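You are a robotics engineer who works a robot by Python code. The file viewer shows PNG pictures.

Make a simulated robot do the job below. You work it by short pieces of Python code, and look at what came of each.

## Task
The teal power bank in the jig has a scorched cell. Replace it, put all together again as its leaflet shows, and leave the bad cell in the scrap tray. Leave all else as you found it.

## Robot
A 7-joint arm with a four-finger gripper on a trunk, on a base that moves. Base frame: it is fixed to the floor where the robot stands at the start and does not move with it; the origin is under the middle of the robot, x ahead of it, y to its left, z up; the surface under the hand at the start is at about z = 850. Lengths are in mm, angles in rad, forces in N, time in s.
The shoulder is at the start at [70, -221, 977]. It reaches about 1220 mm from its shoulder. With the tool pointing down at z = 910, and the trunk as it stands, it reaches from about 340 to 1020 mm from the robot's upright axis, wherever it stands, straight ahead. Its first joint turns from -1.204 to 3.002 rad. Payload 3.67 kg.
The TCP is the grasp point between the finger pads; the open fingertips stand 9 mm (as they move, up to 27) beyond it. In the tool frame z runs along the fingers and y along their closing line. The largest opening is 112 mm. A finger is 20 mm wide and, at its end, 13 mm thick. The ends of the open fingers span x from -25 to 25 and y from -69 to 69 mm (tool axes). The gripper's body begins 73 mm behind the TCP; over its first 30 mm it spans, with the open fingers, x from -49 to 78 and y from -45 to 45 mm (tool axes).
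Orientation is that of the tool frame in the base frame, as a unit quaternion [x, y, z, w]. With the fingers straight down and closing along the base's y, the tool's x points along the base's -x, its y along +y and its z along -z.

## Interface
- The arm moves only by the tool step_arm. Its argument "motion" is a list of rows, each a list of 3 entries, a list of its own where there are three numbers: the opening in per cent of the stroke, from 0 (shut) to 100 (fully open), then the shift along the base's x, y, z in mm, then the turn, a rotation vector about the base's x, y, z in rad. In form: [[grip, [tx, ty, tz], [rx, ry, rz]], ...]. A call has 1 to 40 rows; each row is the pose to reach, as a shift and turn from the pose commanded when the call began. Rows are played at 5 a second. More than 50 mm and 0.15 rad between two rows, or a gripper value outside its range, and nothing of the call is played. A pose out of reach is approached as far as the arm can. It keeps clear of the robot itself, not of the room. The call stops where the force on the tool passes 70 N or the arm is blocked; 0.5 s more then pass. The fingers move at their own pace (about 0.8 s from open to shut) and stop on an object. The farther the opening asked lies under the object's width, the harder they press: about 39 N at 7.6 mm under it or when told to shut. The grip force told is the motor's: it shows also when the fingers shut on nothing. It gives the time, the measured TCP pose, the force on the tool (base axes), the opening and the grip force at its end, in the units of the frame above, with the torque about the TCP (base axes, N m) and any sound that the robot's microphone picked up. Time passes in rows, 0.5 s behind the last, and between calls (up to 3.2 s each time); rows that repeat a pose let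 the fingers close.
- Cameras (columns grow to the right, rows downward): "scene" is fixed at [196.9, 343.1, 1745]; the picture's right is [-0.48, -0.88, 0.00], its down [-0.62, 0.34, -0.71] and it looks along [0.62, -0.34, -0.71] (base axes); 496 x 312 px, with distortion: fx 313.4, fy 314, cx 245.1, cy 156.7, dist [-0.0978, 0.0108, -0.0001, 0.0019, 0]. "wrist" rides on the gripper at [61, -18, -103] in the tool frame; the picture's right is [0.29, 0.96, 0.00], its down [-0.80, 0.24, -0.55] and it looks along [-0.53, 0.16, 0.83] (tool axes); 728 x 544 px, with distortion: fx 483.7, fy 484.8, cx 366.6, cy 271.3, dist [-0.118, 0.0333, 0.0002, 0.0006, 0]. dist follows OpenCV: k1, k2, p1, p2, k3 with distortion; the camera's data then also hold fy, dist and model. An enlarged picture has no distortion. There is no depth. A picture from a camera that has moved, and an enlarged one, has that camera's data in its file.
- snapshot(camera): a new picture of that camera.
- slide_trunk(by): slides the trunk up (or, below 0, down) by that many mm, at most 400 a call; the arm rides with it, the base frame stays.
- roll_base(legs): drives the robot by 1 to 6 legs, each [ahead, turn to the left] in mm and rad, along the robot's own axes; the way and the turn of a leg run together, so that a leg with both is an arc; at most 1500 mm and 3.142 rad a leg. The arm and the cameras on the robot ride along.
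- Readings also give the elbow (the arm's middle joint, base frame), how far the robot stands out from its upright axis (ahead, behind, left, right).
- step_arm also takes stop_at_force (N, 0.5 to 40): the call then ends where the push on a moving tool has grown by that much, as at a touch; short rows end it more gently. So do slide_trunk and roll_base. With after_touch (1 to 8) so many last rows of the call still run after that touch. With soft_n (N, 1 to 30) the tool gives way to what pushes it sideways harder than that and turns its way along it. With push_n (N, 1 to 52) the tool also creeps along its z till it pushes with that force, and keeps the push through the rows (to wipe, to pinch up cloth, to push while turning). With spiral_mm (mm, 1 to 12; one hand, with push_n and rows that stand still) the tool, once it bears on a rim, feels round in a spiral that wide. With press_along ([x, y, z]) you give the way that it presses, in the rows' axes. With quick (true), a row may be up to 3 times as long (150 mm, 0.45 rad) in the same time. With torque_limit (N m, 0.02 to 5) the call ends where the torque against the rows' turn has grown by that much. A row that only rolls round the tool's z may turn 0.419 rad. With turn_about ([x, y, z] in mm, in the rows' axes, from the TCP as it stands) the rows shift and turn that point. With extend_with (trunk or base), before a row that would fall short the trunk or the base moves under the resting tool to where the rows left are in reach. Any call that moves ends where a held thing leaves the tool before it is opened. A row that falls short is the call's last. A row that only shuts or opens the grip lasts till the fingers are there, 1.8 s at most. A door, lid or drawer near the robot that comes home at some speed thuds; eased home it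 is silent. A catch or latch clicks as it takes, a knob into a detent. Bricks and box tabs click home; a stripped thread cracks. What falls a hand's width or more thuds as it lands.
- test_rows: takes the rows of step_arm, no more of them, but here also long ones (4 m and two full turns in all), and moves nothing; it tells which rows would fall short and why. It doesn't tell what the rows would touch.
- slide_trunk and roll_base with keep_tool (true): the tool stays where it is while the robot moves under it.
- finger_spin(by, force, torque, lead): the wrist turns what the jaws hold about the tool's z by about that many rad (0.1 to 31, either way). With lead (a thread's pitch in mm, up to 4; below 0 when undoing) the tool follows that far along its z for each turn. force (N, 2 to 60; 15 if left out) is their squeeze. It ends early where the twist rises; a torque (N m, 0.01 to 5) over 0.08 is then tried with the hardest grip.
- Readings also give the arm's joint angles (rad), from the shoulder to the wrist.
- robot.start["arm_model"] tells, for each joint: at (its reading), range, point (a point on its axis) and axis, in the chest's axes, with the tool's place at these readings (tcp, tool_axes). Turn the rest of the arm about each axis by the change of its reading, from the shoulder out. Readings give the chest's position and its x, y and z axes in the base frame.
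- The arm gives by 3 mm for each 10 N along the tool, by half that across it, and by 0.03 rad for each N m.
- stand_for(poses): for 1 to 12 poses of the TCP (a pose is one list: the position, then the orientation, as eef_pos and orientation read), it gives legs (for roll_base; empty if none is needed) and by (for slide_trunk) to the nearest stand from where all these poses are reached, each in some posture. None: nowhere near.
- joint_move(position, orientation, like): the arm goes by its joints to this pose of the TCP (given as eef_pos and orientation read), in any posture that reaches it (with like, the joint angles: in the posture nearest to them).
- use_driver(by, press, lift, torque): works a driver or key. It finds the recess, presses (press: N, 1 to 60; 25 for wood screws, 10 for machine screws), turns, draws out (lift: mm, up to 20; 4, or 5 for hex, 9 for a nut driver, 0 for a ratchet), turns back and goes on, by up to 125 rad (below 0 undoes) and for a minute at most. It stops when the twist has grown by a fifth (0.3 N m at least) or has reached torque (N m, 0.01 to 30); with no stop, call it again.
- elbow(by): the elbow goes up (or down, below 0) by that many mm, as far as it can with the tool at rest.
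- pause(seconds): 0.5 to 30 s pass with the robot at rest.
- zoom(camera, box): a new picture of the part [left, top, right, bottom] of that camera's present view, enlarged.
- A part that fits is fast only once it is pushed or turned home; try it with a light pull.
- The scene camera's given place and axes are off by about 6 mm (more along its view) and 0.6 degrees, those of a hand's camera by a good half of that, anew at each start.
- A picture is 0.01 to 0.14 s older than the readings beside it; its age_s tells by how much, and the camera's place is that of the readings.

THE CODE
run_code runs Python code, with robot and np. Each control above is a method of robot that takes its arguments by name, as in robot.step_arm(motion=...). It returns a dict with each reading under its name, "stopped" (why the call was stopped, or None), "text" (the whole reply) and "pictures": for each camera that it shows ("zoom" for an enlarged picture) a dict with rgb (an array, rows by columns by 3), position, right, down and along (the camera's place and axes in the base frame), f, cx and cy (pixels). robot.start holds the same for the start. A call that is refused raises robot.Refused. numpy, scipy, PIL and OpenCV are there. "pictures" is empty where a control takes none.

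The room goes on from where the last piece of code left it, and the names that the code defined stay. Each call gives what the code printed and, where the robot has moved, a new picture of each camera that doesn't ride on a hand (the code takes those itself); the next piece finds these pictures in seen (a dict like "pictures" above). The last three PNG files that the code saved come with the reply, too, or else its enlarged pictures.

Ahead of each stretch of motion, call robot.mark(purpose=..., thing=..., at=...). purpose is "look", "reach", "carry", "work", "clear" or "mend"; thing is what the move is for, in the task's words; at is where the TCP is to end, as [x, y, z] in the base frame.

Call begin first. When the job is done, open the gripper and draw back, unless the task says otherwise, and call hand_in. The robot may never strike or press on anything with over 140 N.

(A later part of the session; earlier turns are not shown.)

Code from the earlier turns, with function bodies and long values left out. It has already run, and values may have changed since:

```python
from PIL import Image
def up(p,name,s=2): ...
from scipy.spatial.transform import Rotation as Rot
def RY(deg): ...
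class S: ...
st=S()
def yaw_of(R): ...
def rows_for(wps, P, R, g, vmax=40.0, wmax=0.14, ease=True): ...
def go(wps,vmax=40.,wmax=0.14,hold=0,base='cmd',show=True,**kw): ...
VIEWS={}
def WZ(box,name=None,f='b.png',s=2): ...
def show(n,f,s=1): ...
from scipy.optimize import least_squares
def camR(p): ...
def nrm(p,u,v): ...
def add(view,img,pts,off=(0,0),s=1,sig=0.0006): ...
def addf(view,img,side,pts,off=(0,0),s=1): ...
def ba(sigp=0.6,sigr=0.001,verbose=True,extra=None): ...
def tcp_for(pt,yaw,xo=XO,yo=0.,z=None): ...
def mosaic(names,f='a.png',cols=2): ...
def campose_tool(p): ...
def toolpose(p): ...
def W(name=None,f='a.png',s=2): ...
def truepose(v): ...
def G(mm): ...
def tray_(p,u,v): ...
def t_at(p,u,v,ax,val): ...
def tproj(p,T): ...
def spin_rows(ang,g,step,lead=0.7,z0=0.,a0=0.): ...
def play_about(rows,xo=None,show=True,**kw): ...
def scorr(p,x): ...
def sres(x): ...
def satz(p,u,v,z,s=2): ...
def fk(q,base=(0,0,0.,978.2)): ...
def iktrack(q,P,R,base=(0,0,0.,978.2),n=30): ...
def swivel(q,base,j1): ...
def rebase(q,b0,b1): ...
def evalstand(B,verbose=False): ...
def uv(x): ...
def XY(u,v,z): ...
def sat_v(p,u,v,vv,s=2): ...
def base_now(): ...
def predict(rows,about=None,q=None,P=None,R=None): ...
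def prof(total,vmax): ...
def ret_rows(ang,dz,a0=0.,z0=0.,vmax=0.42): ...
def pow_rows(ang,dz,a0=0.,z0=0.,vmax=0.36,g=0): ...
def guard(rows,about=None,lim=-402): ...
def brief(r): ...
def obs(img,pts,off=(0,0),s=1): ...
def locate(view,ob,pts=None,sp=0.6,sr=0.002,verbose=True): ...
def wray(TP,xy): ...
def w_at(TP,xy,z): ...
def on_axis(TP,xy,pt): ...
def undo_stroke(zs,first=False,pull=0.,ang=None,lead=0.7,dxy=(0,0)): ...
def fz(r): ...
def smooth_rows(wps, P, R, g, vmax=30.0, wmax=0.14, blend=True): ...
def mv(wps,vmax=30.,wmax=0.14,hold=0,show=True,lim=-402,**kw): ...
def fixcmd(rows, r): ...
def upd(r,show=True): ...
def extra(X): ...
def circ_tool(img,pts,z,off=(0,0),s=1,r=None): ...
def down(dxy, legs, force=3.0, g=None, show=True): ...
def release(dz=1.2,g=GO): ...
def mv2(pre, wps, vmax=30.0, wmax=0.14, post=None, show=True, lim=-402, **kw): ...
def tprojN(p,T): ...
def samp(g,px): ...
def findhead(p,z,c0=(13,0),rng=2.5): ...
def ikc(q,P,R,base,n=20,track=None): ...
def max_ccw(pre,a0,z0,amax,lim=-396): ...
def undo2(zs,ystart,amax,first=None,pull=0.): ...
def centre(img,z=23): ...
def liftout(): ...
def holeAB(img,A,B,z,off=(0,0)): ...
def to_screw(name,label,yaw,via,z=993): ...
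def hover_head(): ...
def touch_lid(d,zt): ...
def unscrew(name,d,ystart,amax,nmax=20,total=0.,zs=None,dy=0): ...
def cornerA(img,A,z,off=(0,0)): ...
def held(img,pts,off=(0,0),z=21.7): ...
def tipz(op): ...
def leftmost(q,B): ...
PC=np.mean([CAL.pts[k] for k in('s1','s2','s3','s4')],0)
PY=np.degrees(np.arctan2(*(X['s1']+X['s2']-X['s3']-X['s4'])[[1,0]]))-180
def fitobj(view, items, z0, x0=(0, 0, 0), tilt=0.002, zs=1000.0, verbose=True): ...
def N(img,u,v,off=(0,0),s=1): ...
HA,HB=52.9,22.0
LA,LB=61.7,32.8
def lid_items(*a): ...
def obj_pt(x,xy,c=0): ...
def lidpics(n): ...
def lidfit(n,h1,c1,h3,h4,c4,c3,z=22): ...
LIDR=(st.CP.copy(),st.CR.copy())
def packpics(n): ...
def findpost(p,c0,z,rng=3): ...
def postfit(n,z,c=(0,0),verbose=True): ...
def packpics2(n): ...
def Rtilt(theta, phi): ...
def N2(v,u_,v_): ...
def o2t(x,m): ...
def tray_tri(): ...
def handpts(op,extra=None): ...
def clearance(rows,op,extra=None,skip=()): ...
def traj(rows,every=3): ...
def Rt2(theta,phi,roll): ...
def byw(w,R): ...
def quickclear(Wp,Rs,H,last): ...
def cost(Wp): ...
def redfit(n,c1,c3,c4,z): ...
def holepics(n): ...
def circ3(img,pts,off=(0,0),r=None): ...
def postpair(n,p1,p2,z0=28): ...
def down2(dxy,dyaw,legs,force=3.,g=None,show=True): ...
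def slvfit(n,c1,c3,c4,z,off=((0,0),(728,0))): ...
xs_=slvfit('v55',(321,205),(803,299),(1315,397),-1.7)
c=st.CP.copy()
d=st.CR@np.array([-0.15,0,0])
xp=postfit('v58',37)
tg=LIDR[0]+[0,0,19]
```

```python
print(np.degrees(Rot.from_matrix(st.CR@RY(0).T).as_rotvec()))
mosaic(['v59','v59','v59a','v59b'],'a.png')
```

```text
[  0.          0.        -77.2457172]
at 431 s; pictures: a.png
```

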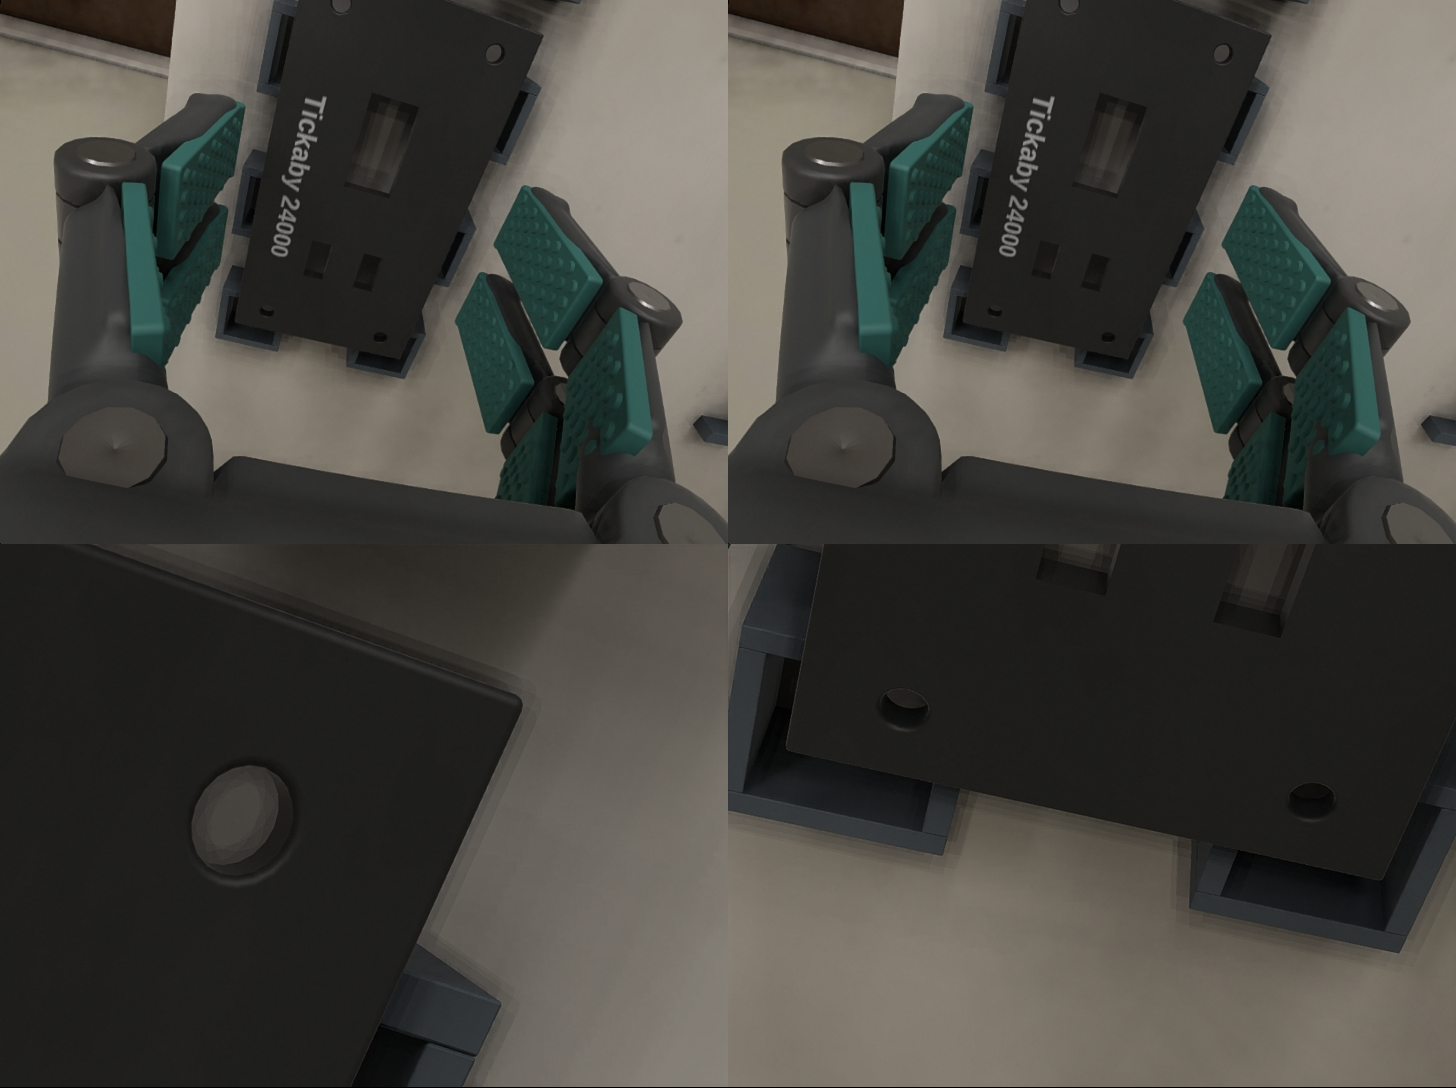

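```python
it=[((HA,HB,0),N('v59a',242,822,(0,544))),((LA,LB,0),N('v59a',523,700,(0,544))),((-HA,-HB,0),N('v59b',903,709,(728,544))),((-HA,HB,0),N('v59b',1312,802,(728,544))),((-LA,-LB,0),N('v59b',786,750,(728,544))),((-LA,LB,0),N('v59b',1383,881,(728,544)))]
x=fitobj('v59',it,40)
print(toolpose(VIEWS['v59'])[0])
```

```text
obj in tool [-0.45  0.16 38.69] turn about tool z -0.03 deg tilt [ 0.001  -0.0006] res [-0.  -0.5  0.1  0.3  0.4  0.4  0.3 -0.3  0.1  0.2 -1.  -0. ]
[ 680.87906836 -149.92076956  911.49232014]
at 431 s; pictures: none, as the robot has not moved
```

```python
d=st.CR@np.array([0,0.1,0])
robot.mark(purpose='reach',thing='lid',at=(st.CP+[0,0,-17.2]).tolist())
r=down(d[:2],[(13,5),(17.2,2.1)],force=4,g=G(71))
lidpics('v60')
```

```text
t 432.5 P [ 680.4 -150.8  894.2] yaw -77.25 F [-1.1, -0.6, 0.0] T [0.01, 0.0, -0.01] op 71.0 gf 0.2 stop: None []
at 433 s; pictures: scene, a.png
```

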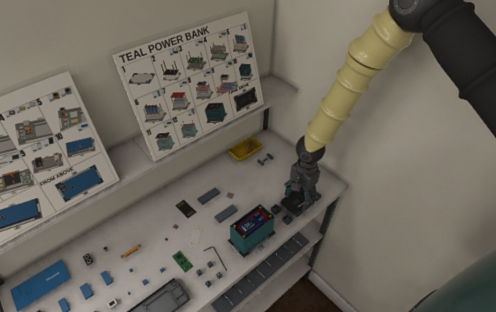

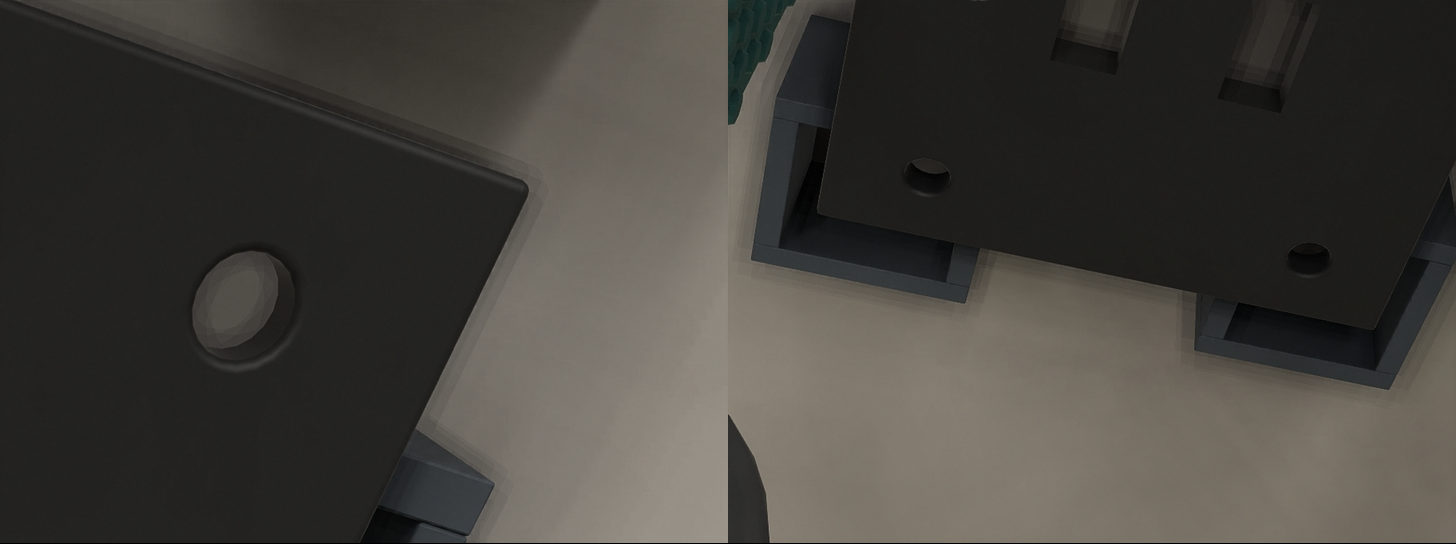

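```python
x=lidfit('v60',(243,305),(529,185),(926,176),(1308,259),(1375,330),(818,213))
up(VIEWS['v60'],'b.png',2)
```

```text
obj in tool [-0.03  0.78 22.15] turn about tool z -0.03 deg tilt [ 0.0002 -0.0013] res [-0.1  0.2  0.  -0.1  0.6  0.4  1.6  0.1 -1.1 -0.4 -1.  -0.2]
at 433 s; pictures: b.png
```

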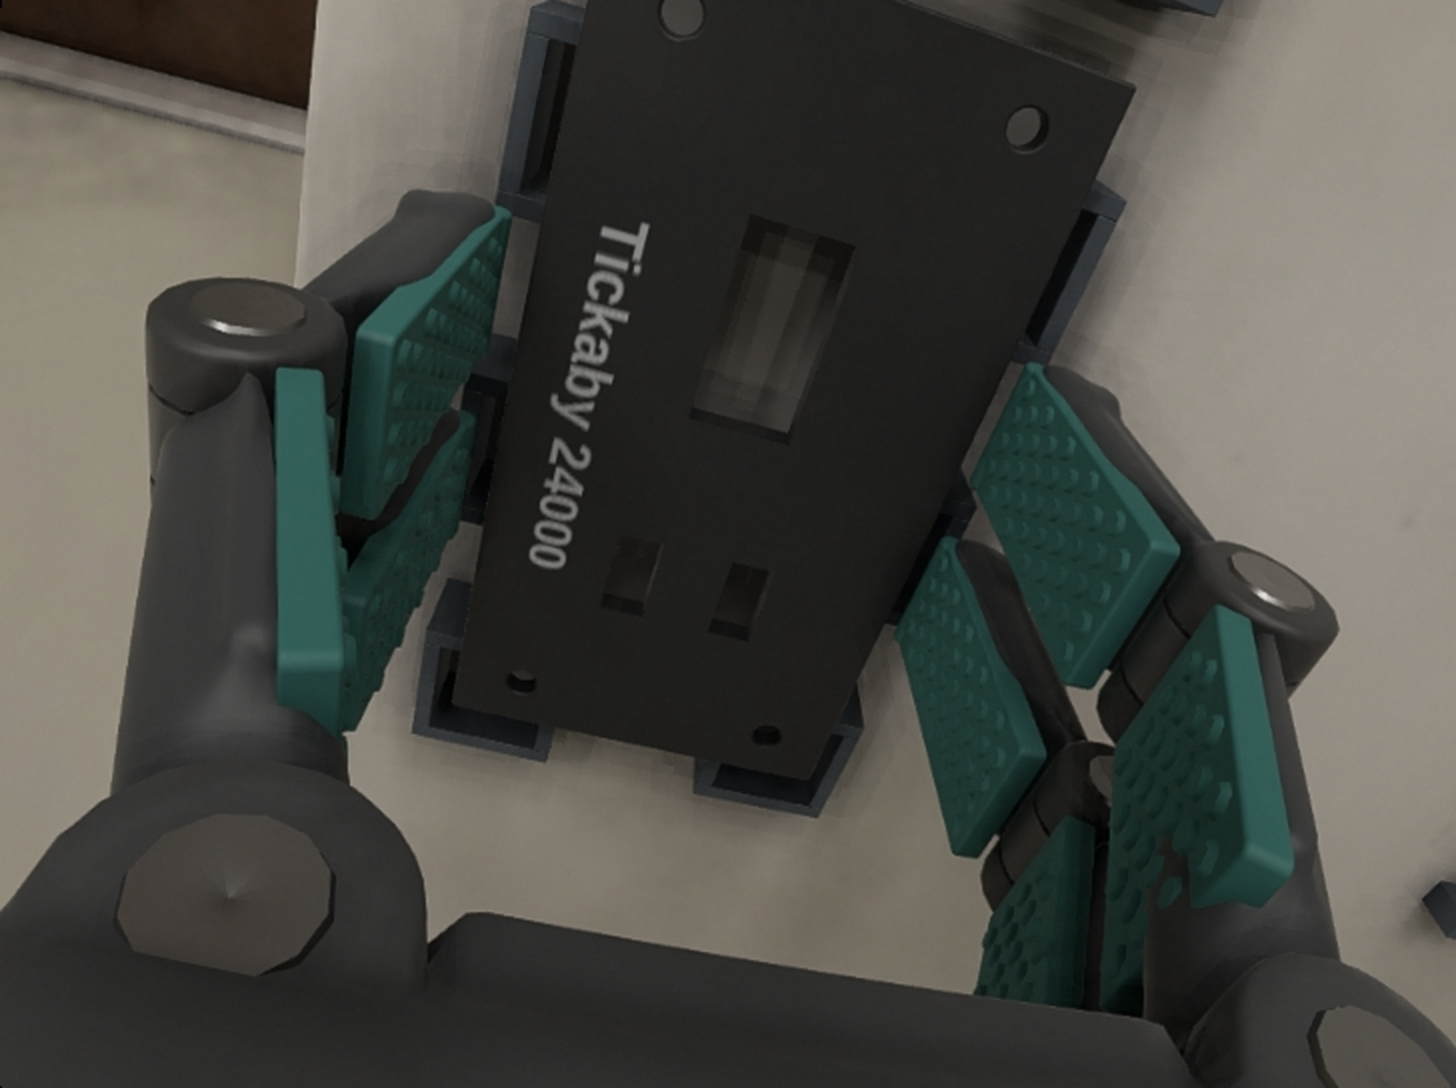

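```python
d=st.CR@np.array([0,0.5,0.75])
robot.mark(purpose='reach',thing='lid',at=(st.CP+d).tolist())
rows=[[G(71),d.tolist(),[0,0,0]],[G(67),d.tolist(),[0,0,0]],[G(62),d.tolist(),[0,0,0]],[G(62),d.tolist(),[0,0,0]],[G(62),d.tolist(),[0,0,0]]]
r=robot.step_arm(motion=rows); upd(r); st.CP=st.CP+d; st.g=G(62)
lidpics('v61')
```

```text
t 433.9 P [ 682.4 -150.3  892.9] yaw -77.34 F [-0.6, -0.4, -0.4] T [0.01, 0.01, -0.02] op 66.0 gf 19.2 stop: None ['mean force: [0.13, -0.18, 0.44]']
at 434 s; pictures: scene, a.png
```

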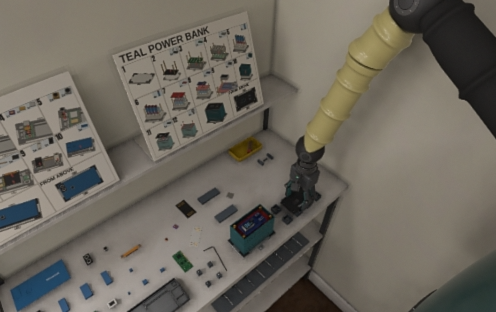

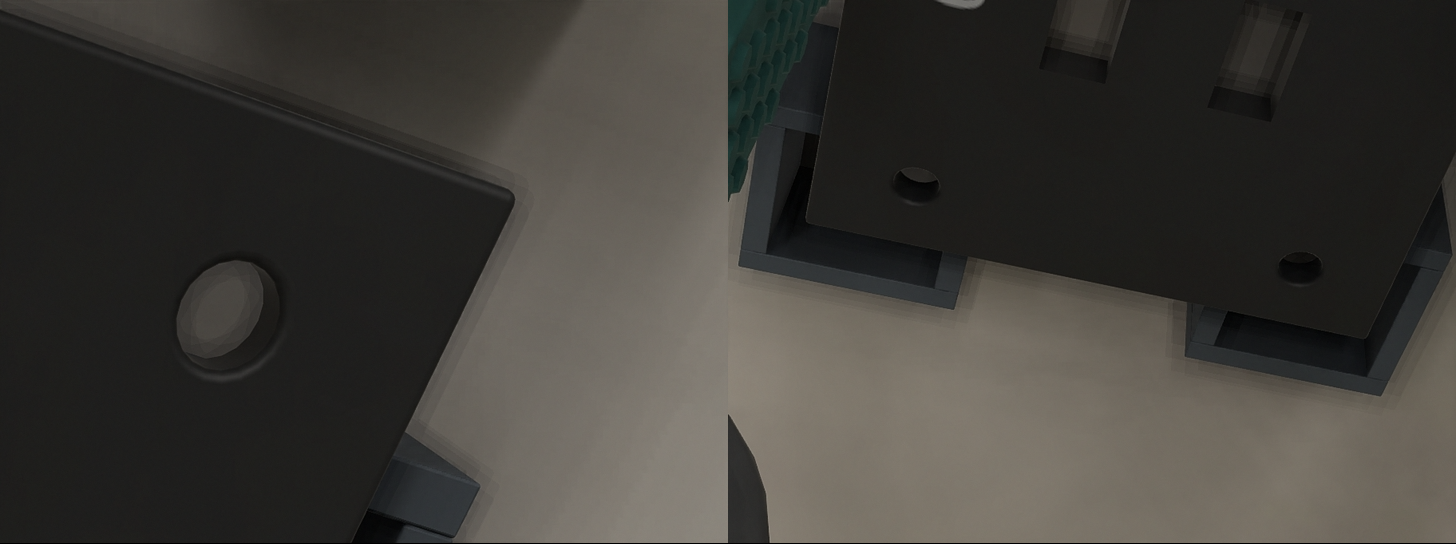

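```python
xl=lidfit('v61',(228,315),(515,195),(915,185),(1300,268),(1366,338),(806,221))
print(PC,PY)
```

```text
obj in tool [-0.58 -0.1  21.08] turn about tool z 0.02 deg tilt [ 0.0005 -0.0012] res [-0.2  0.3  0.2 -0.2  0.5 -0.2  0.5 -0.4 -0.6  0.3 -0.3  0.3]
[635.50044462  65.43492257 955.02588406] -77.24571720041803
at 434 s; pictures: none, as the robot has not moved
```

```python
tgt=np.r_[PC[:2]-(st.CR@np.r_[xl[:2],0])[:2],978.5]
robot.mark(purpose='carry',thing='lid',at=[tgt[0],tgt[1],972.2])
p0=st.CP.copy()
r=mv([(p0+[0,0,25],None,None),(np.r_[p0[:2]+0.15*(tgt[:2]-p0[:2]),975],None,None),(np.r_[p0[:2]+0.4*(tgt[:2]-p0[:2]),1000],None,None),(np.r_[p0[:2]+0.9*(tgt[:2]-p0[:2]),998],None,None),(tgt+[0,0,8],None,None),(tgt,None,None)],vmax=26)
holepics('v62'); up(VIEWS['v62'],'b.png',2)
```

```text
t 437.0 P [635.4  65.1 979.3] yaw -77.25 F [-0.3, -0.1, -0.1] T [0.02, -0.02, 0.0] op 66.0 gf 18.8 stop: None []
  ev -180 wrist u max 635
at 437 s; pictures: scene, a.png, b.png
```

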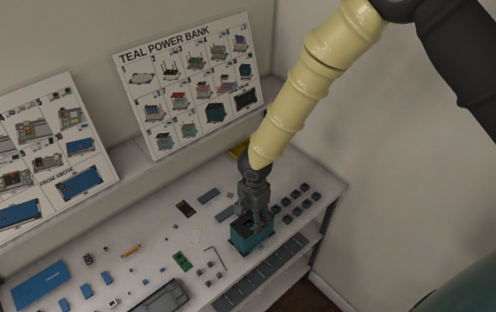

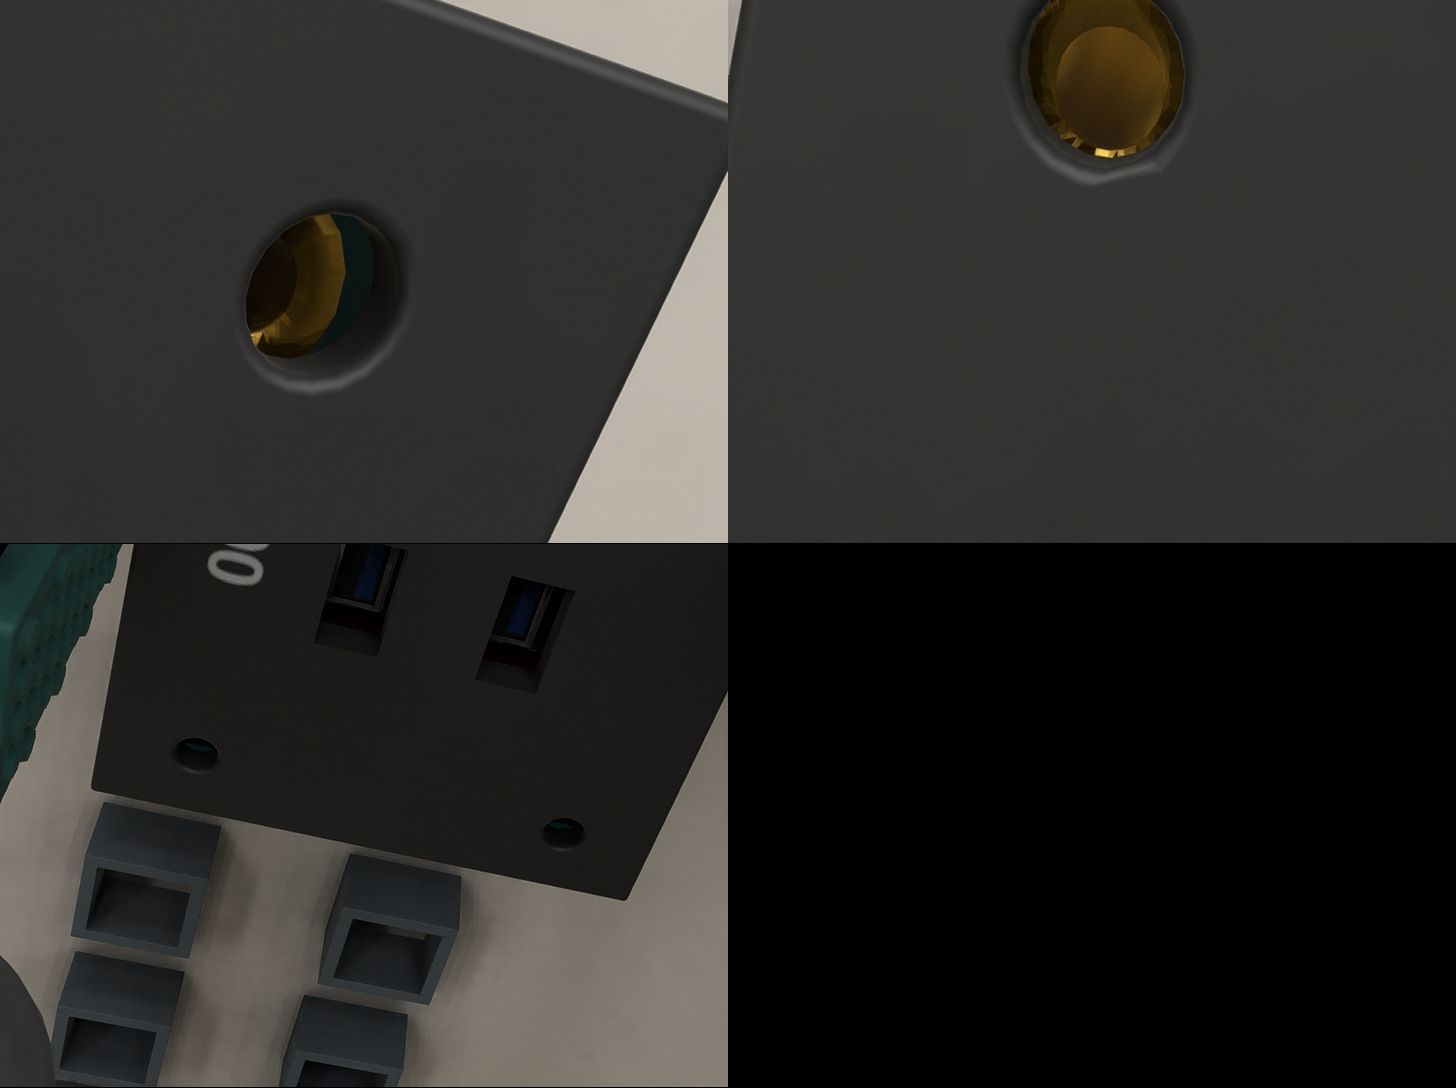

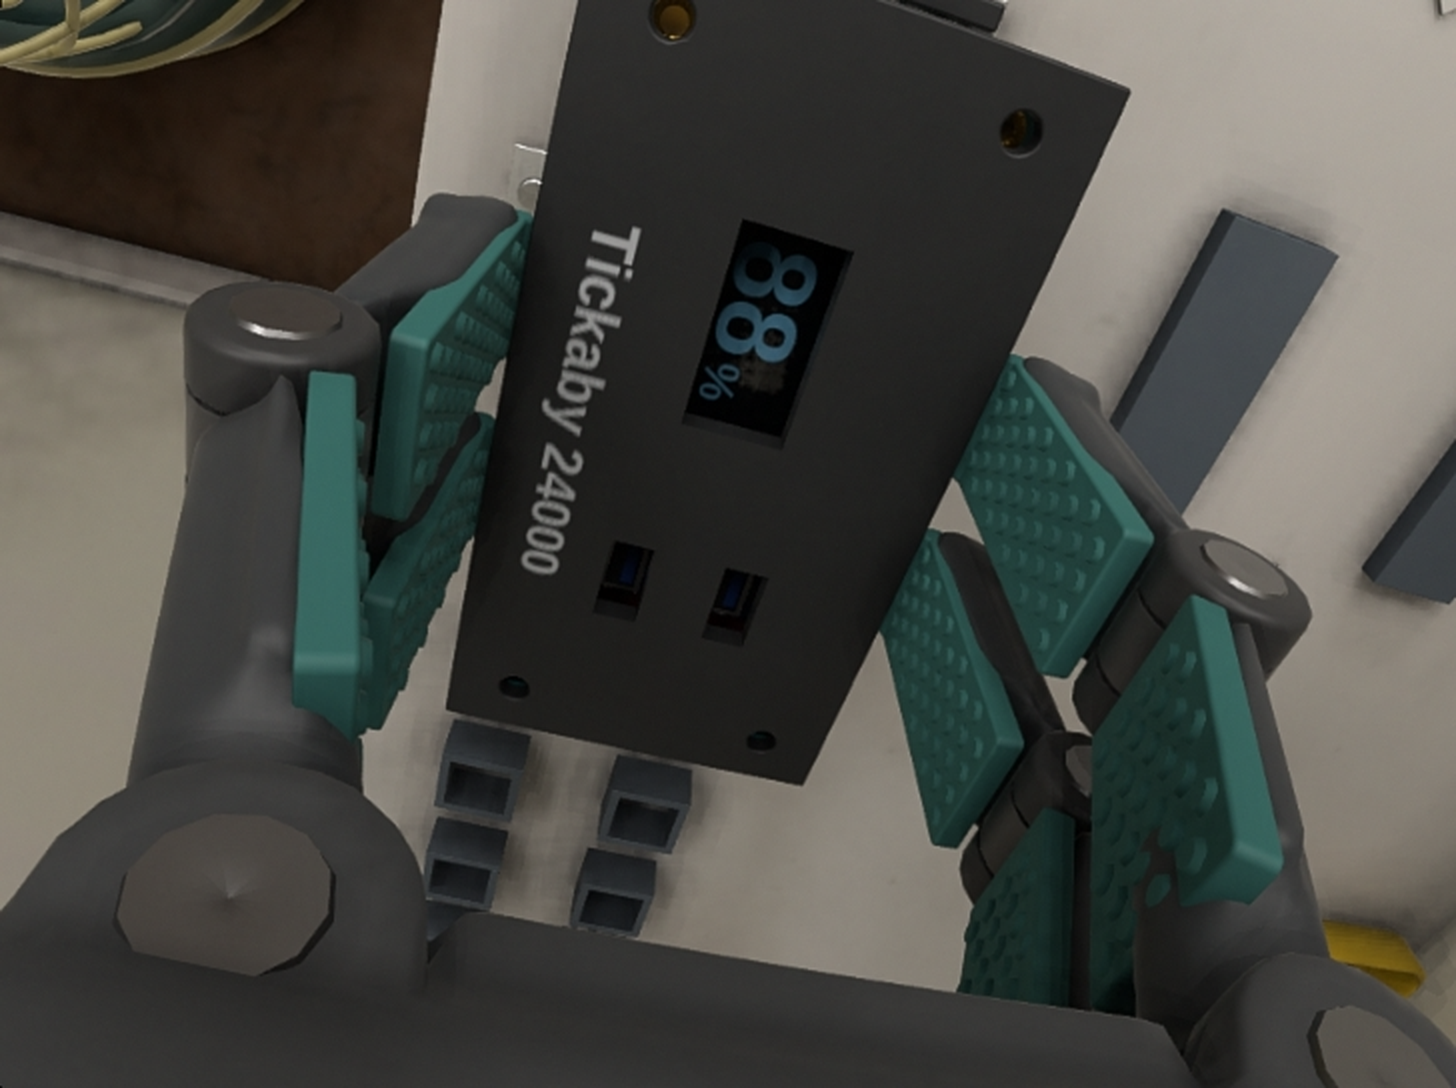

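```python
def crop(name,box,s=4,gain=1.0):
    im=np.asarray(VIEWS[name]['rgb']).astype(float)[box[1]:box[3],box[0]:box[2]]
    im=np.clip((im/255)**0.6*255*gain,0,255).astype('uint8')
    return np.asarray(Image.fromarray(im).resize((im.shape[1]*s,im.shape[0]*s),Image.BICUBIC))
a=crop('v62a',(210,180,430,410),3); c=crop('v62c',(270,0,490,230),3)
Image.fromarray(np.hstack([a,c])).save('a.png')
```

```text
at 437 s; pictures: a.png
```

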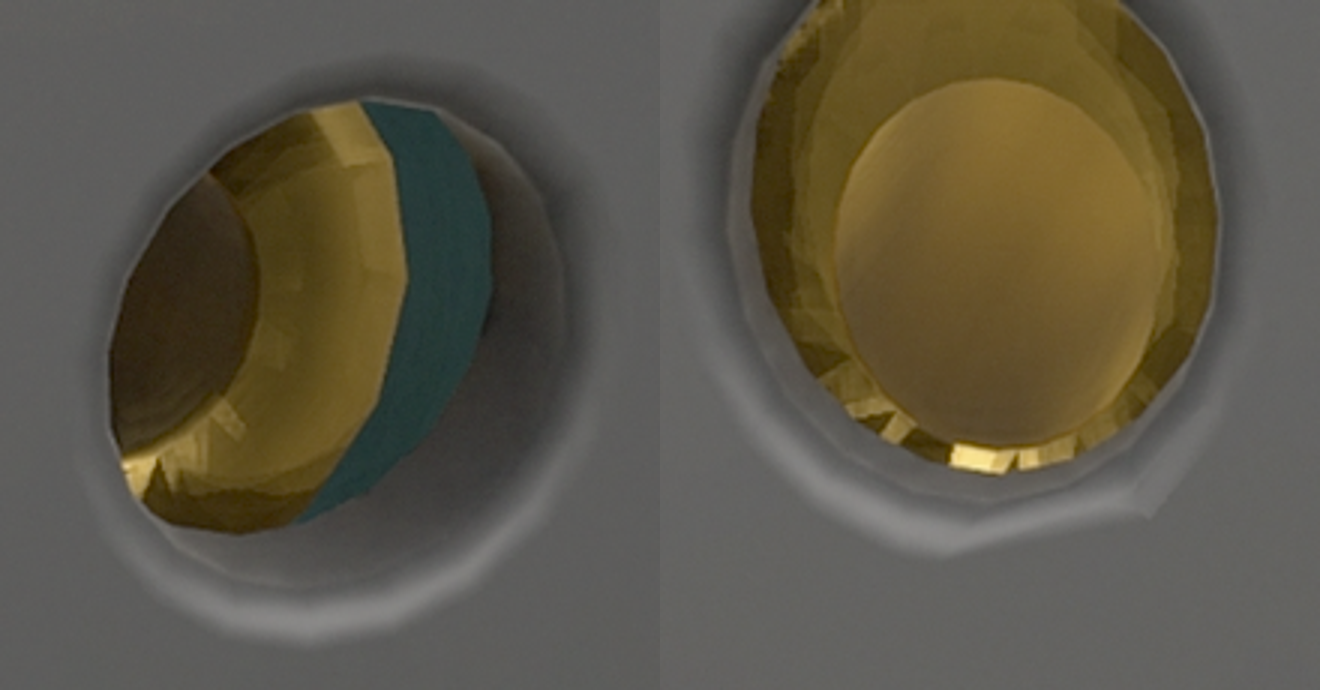

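```python
def cf(img,pts,box,s,ox,z,r=None):
    Q=np.array([t_at(VIEWS[img],(u-ox+.5)/s-.5+box[0],(v+.5)/s-.5+box[1],2,z)[:2] for u,v in pts])
    so=least_squares(lambda x:np.r_[np.linalg.norm(Q-x[:2],axis=1)-x[2],((x[2]-r)*10 if r else 0)],np.r_[Q.mean(0)+[0,-.5],2]); return so.x,so.fun.round(2)
pa=[(208,175),(240,210),(259,280),(250,345),(222,398),(175,438),(125,460)]
pc=[(1000,79),(900,112),(848,185),(835,260),(870,375),(930,428),(1000,444),(1085,425),(1150,340),(1163,260),(1145,175),(1085,105)]
for z in (29.5,30.5,31.5):
    c,e=cf('v62c',pc,(270,0),3,660,z); a,e2=cf('v62a',pa,(210,180),3,0,z,r=c[2]); print(z,c.round(2),a.round(2),np.linalg.norm(a[:2]-c[:2]).round(2),e2)
# holes (lower rim, z=24.0-0.3)
hc_=[(752,200),(762,290),(812,378),(870,432),(940,468),(1000,474),(1090,458),(1150,422),(1200,350),(1218,220),(1205,130),(1165,45),(770,90)]
print(cf('v62c',hc_,(270,0),3,660,23.0))
ha_=[(435,112),(470,155),(490,215),(492,285),(478,350),(420,445),(365,493),(300,522),(240,533),(165,522)]
print(cf('v62a',ha_,(210,180),3,0,23.8))
print(cf('v62a',[(125,460),(108,370),(125,280),(165,215),(215,165),(290,115),(370,98)],(210,180),3,0,21.4))
print(o2t(xl,(HA,HB,0)),o2t(xl,(HA,-HB,0)))
```

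```text
29.5 [ 51.38 -21.85   1.78] [51.22 21.83  1.78] 43.68 [-0.04 -0.01  0.    0.03  0.03 -0.02 -0.05 -0.01]
30.5 [ 51.29 -21.88   1.79] [51.13 22.13  1.79] 44.01 [-0.04 -0.01  0.    0.03  0.03 -0.02 -0.05 -0.01]
31.5 [ 51.2  -21.91   1.81] [51.04 22.43  1.81] 44.34 [-0.04 -0.01  0.    0.03  0.03 -0.02 -0.05 -0.01]
(array([ 52.33437512, -21.86909417,   2.42380243]), array([ 0.01,  0.04, -0.02, -0.05, -0.03, -0.04,  0.02,  0.08,  0.07,
       -0.04, -0.04, -0.02,  0.04,  0.  ]))
(array([52.32720365, 21.85957605,  2.46718325]), array([-0.01,  0.01,  0.  , -0.  ,  0.01,  0.  ,  0.  , -0.02, -0.01,
        0.01,  0.  ]))
(array([52.32325219, 21.98521566,  2.47021722]), array([-0.02,  0.01,  0.04, -0.01, -0.04,  0.01,  0.01,  0.  ]))
[52.31386394 21.91604046 21.15423279] [ 52.32725376 -22.0839514   21.13106095]
at 437 s; pictures: none, as the robot has not moved
```

```python
d=st.CR@np.array([-0.9,0.1,0])
r=down(d[:2],[(4.9,1.7)],force=3)
holepics('v63')
a=crop('v63a',(210,180,430,410),3); c=crop('v63c',(270,0,490,230),3)
Image.fromarray(np.hstack([a,c])).save('b.png')
```

```text
t 438.0 P [636.3  65.5 972.3] yaw -77.25 F [0.6, -0.2, 1.4] T [-0.05, -0.05, 0.0] op 66.0 gf 18.8 stop: None []
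at 438 s; pictures: scene, a.png, b.png
```

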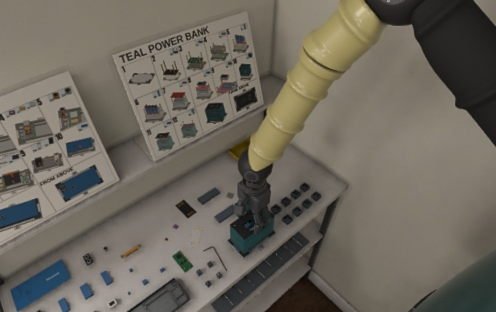

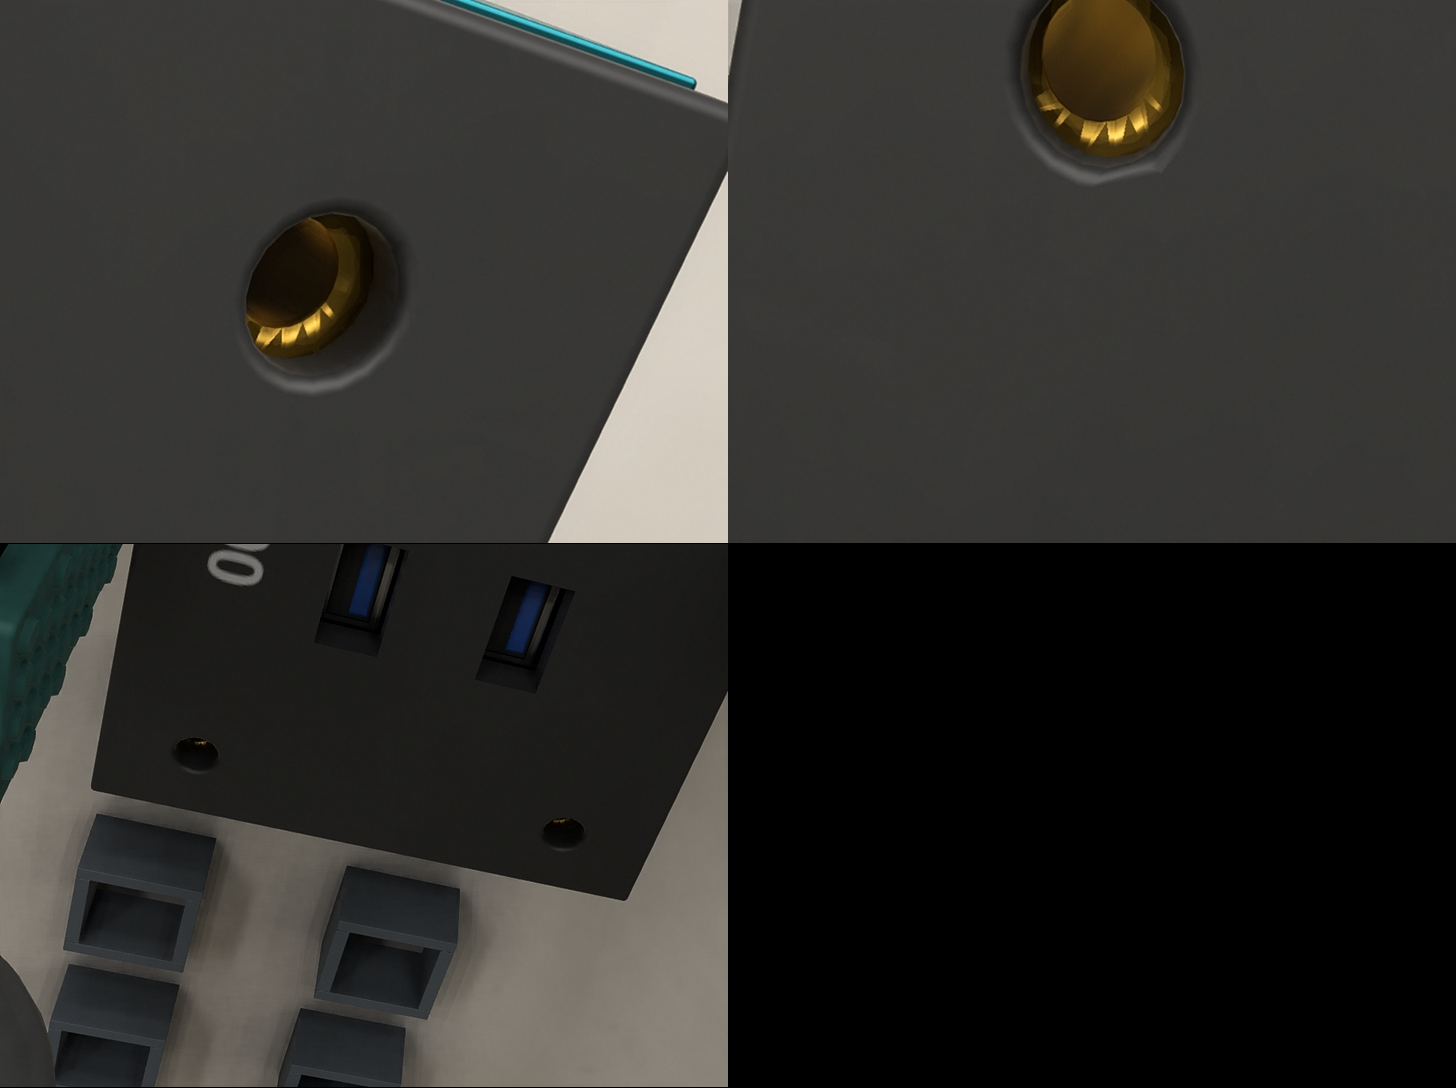

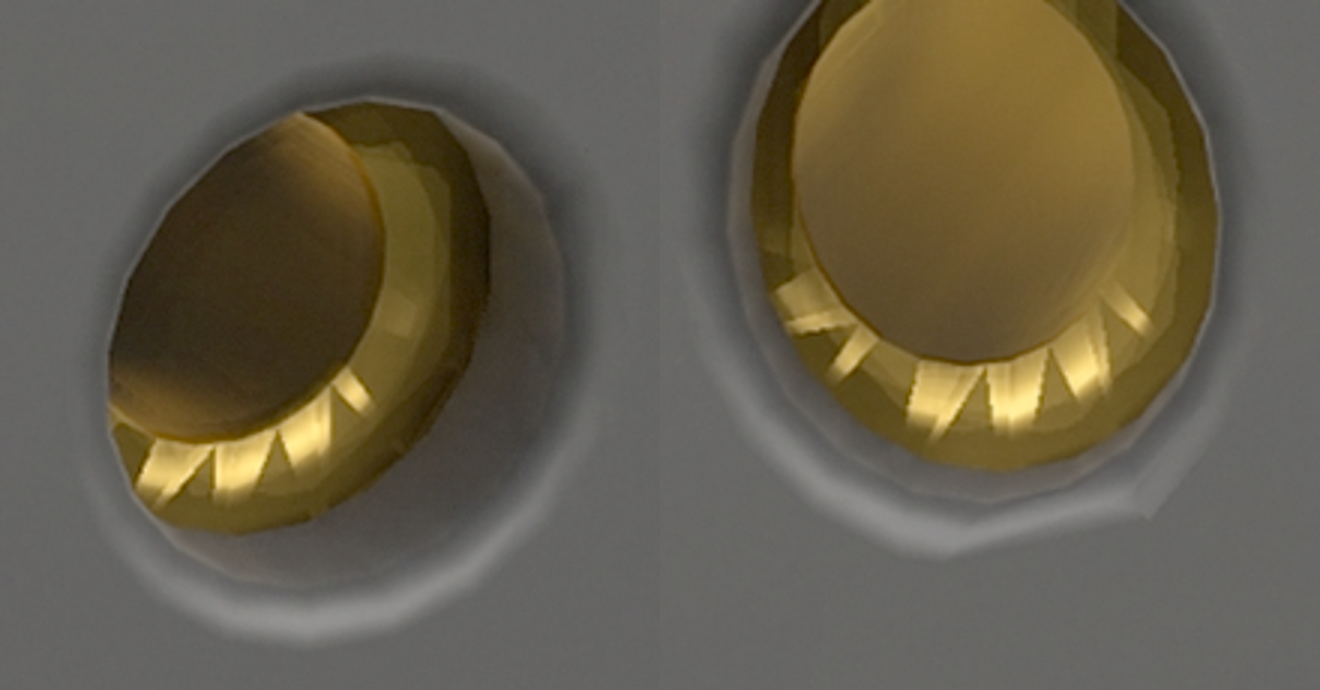

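```python
pa=[(303,113),(345,140),(375,190),(385,245),(375,310),(340,370),(280,422),(210,443),(150,432),(112,405)]
pc=[(855,15),(808,80),(793,165),(808,250),(845,310),(900,350),(970,363),(1040,345),(1105,280),(1133,195),(1125,100),(1075,20)]
for z in (24,25,26):
    c,e=cf('v63c',pc,(270,0),3,660,z); a,e2=cf('v63a',pa,(210,180),3,0,z,r=c[2]); print(z,c.round(2),a.round(2),np.linalg.norm(a[:2]-c[:2]).round(2),e2)
```

```text
24 [ 52.57 -22.23   1.78] [52.42 21.32  1.78] 43.55 [-0.02 -0.01 -0.02 -0.01  0.01 -0.    0.01  0.01 -0.02 -0.04 -0.01]
25 [ 52.49 -22.27   1.8 ] [52.34 21.63  1.8 ] 43.9 [-0.02 -0.01 -0.02 -0.01  0.01 -0.    0.01  0.01 -0.02 -0.04 -0.01]
26 [ 52.41 -22.31   1.81] [52.25 21.93  1.81] 44.24 [-0.02 -0.01 -0.02 -0.01  0.01 -0.    0.01  0.01 -0.02 -0.04 -0.01]
at 438 s; pictures: none, as the robot has not moved
```

```python
WZ([227,320,287,365],'v63d',None); WZ([350,348,410,393],'v63e',None)
a=crop('v63d',(254,160,474,390),3,1.6); c=crop('v63e',(254,160,474,390),3,1.6)
Image.fromarray(np.hstack([a,c])).save('b.png')
```

```text
at 438 s; pictures: b.png
```

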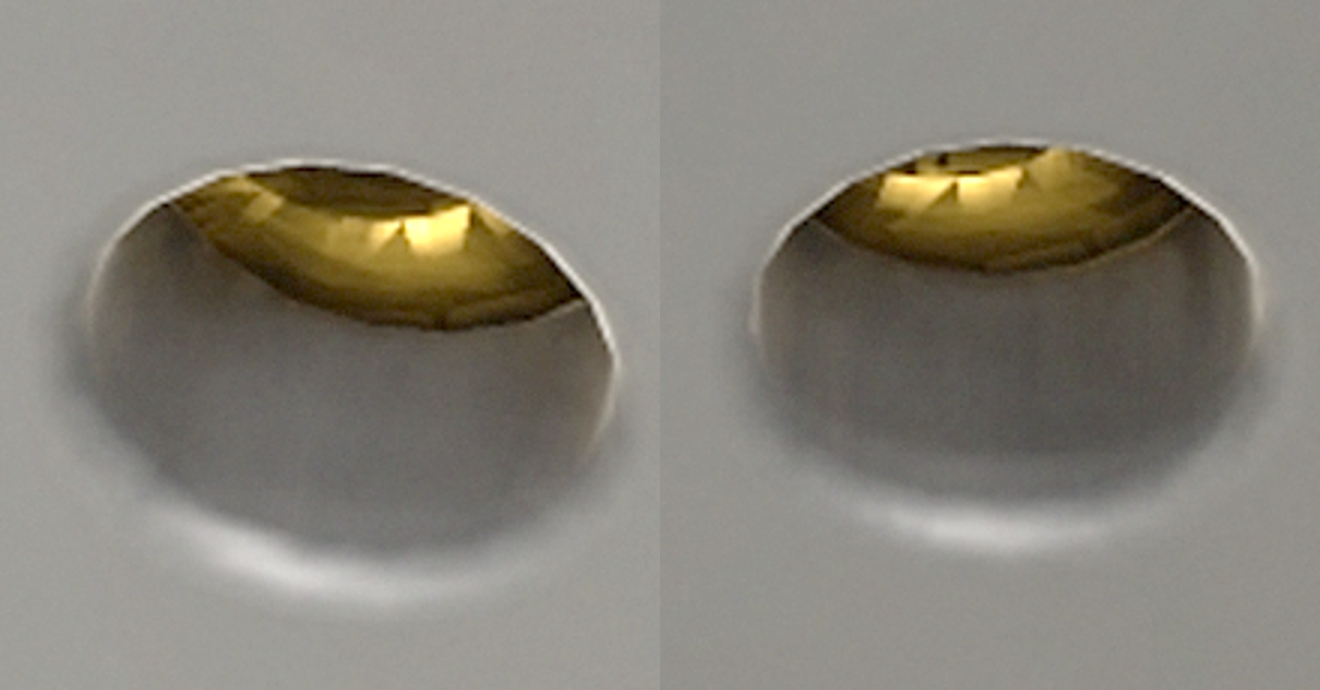

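```python
B=(254,160)
print('hole d',cf('v63d',[(92,300),(110,248),(160,207),(240,173),(320,163),(400,172),(480,205),(560,265),(605,325),(615,380)],B,3,0,21.3))
print('hole d low',cf('v63d',[(180,215),(215,255),(280,298),(360,322),(440,330),(520,322),(580,303)],B,3,0,24.0,r=2.47))
print('bore d',cf('v63d',[(247,178),(290,198),(340,213),(400,219),(440,214),(465,207)],B,3,0,25.2,r=1.8))
print('hole e',cf('v63e',[(757,300),(778,250),(840,190),(920,155),(1010,141),(1090,152),(1170,182),(1235,240),(1257,295)],B,3,660,21.3))
print('hole e low',cf('v63e',[(815,222),(860,252),(930,268),(1000,272),(1070,265),(1140,245),(1190,212)],B,3,660,24.0,r=2.47))
print('bore e',cf('v63e',[(892,174),(930,177),(975,175),(1020,167),(1052,150)],B,3,660,25.2,r=1.8))
```

```text
hole d (array([-53.73362582, -22.02557277,   2.5173949 ]), array([-0.03,  0.04, -0.01, -0.01,  0.01,  0.02, -0.02, -0.03,  0.03,
        0.  ,  0.  ]))
hole d low (array([-53.2879254 , -22.08180104,   2.47031963]), array([ 0.01,  0.03,  0.02, -0.04, -0.05, -0.  ,  0.06,  0.  ]))
bore d (array([-53.71932885, -22.62261598,   1.80006633]), array([ 0.03, -0.01, -0.02, -0.  ,  0.01,  0.01,  0.  ]))
hole e (array([-53.69422489,  21.95541291,   2.49964016]), array([ 0.  ,  0.  , -0.  , -0.01,  0.01, -0.01,  0.01,  0.01, -0.01,
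        0.  ]))
hole e low (array([-53.24978712,  21.77998203,   2.47035576]), array([ 0.02,  0.06, -0.03, -0.06, -0.03,  0.04,  0.04,  0.  ]))
bore e (array([-53.8644891 ,  21.43588409,   1.80000776]), array([ 0.01, -0.01, -0.01,  0.02, -0.01,  0.  ]))
at 438 s; pictures: none, as the robot has not moved
```

```python
d=st.CR@np.array([0,-0.28,0])
r=down2(d[:2],-0.15,[(1.5,0.5)],force=3)
holepics('v64'); WZ([227,320,287,365],'v64d',None); WZ([350,348,410,393],'v64e',None)
def four(n):
    Image.fromarray(np.vstack([np.hstack([crop(n+'a',(210,180,430,410),3),crop(n+'c',(270,0,490,230),3)]),np.hstack([crop(n+'d',(254,190,474,380),3,1.6),crop(n+'e',(254,190,474,380),3,1.6)])])).save('a.png')
four('v64')
```

```text
t 439.2 P [636.3  65.4 972.3] yaw -77.25 F [-0.6, 0.0, 0.4] T [0.0, -0.02, -0.01] op 66.0 gf 18.9 stop: stopped in row 4: the force on the tool changed by as much as was asked; the commanded pose now lies on the row's line, as far along as the tool got []
  went down 0.02
at 439 s; pictures: scene, a.png
```

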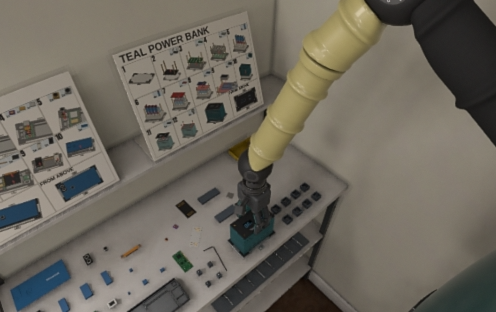

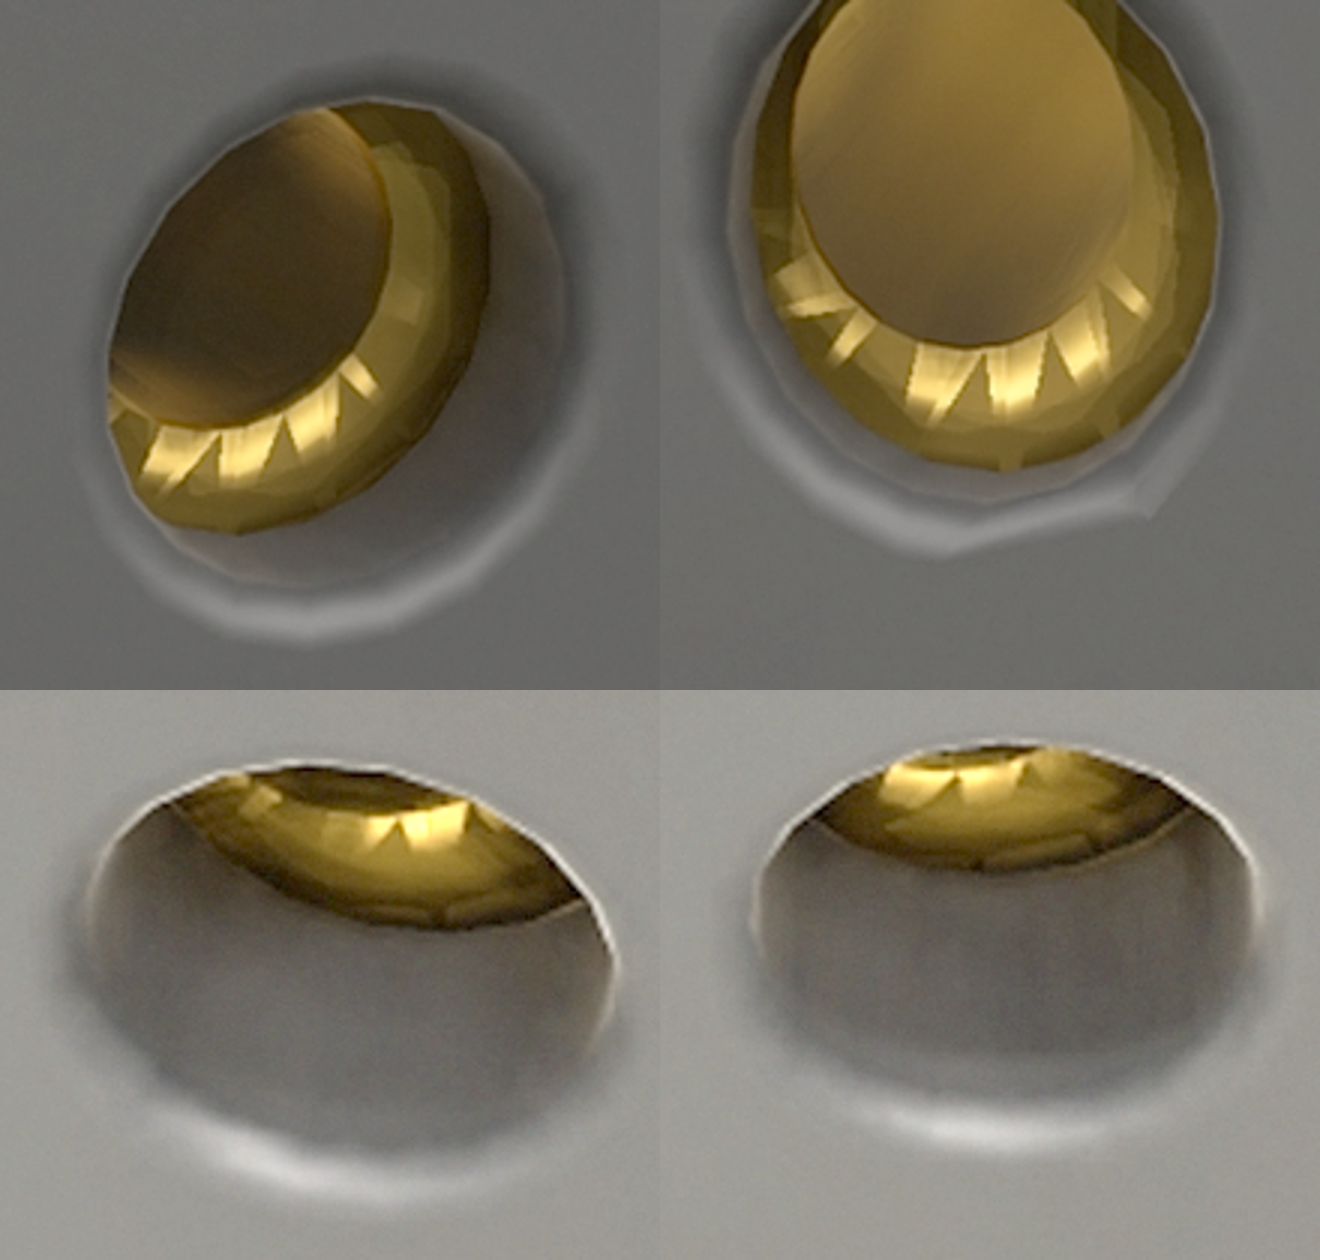

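```python
pa=[(322,108),(362,140),(385,190),(390,240),(378,300),(345,355),(285,405),(215,428),(155,420),(115,392)]
pc=[(840,5),(805,70),(793,150),(806,230),(845,292),(900,333),(970,348),(1040,331),(1105,265),(1133,180),(1125,90),(1085,15)]
for z in (24.2,25):
    c,e=cf('v64c',pc,(270,0),3,660,z); a,e2=cf('v64a',pa,(210,180),3,0,z,r=c[2]); print(z,c.round(2),a.round(2),np.linalg.norm(a[:2]-c[:2]).round(2),e2)
B=(254,190)
for z in (24.2,25):
  print('bore d',cf('v64d',[(u,v-690) for u,v in [(250,776),(290,795),(340,808),(400,815),(440,811),(465,802)]],B,3,0,z,r=1.8)[0])
  print('bore e',cf('v64e',[(u,v-690) for u,v in [(895,767),(930,769),(975,768),(1020,760),(1042,750)]],B,3,660,z,r=1.8)[0])
print(st.CP, campose_tool(VIEWS['v64'])[0],campose_tool(VIEWS['v63'])[0])
```

```text
24.2 [ 52.71 -22.3    1.79] [52.56 21.34  1.79] 43.64 [-0.04 -0.01 -0.01  0.    0.02 -0.   -0.02 -0.01 -0.   -0.03 -0.01]
25 [ 52.65 -22.33   1.8 ] [52.5  21.58  1.8 ] 43.91 [-0.04 -0.01 -0.01  0.    0.02 -0.   -0.02 -0.01 -0.   -0.03 -0.01]
bore d [-52.73718359 -22.62311965   1.80005642]
bore e [-52.82569054  21.10017803   1.80001615]
bore d [-53.4823198  -22.6537144    1.80006149]
bore e [-53.56983412  21.35078048   1.80001726]
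[635.4932171   65.10457642 973.57569353] [635.05357121  66.44703951 971.79536694] [635.05584487  66.5879541  971.84397988]
at 439 s; pictures: none, as the robot has not moved
```

```python
d=st.CR@np.array([0.1,-0.35,0]); g=st.g
rows=[[g,[d[0]*.5,d[1]*.5,0.8],[0,0,0]],[g,[d[0],d[1],0.8],[0,0,0]],[g,[d[0],d[1],0.3],[0,0,0]],[g,[d[0],d[1],-0.1],[0,0,0]]]
r=robot.step_arm(motion=rows); upd(r); st.CP=st.CP+rows[-1][1]
holepics('v65'); WZ([227,320,287,365],'v65d',None); WZ([350,348,410,393],'v65e',None); four('v65')
```

```text
t 440.3 P [635.9  65.6 972.3] yaw -77.25 F [0.0, 0.9, 0.9] T [-0.04, -0.04, 0.02] op 66.0 gf 18.8 stop: None []
at 440 s; pictures: scene, a.png
```

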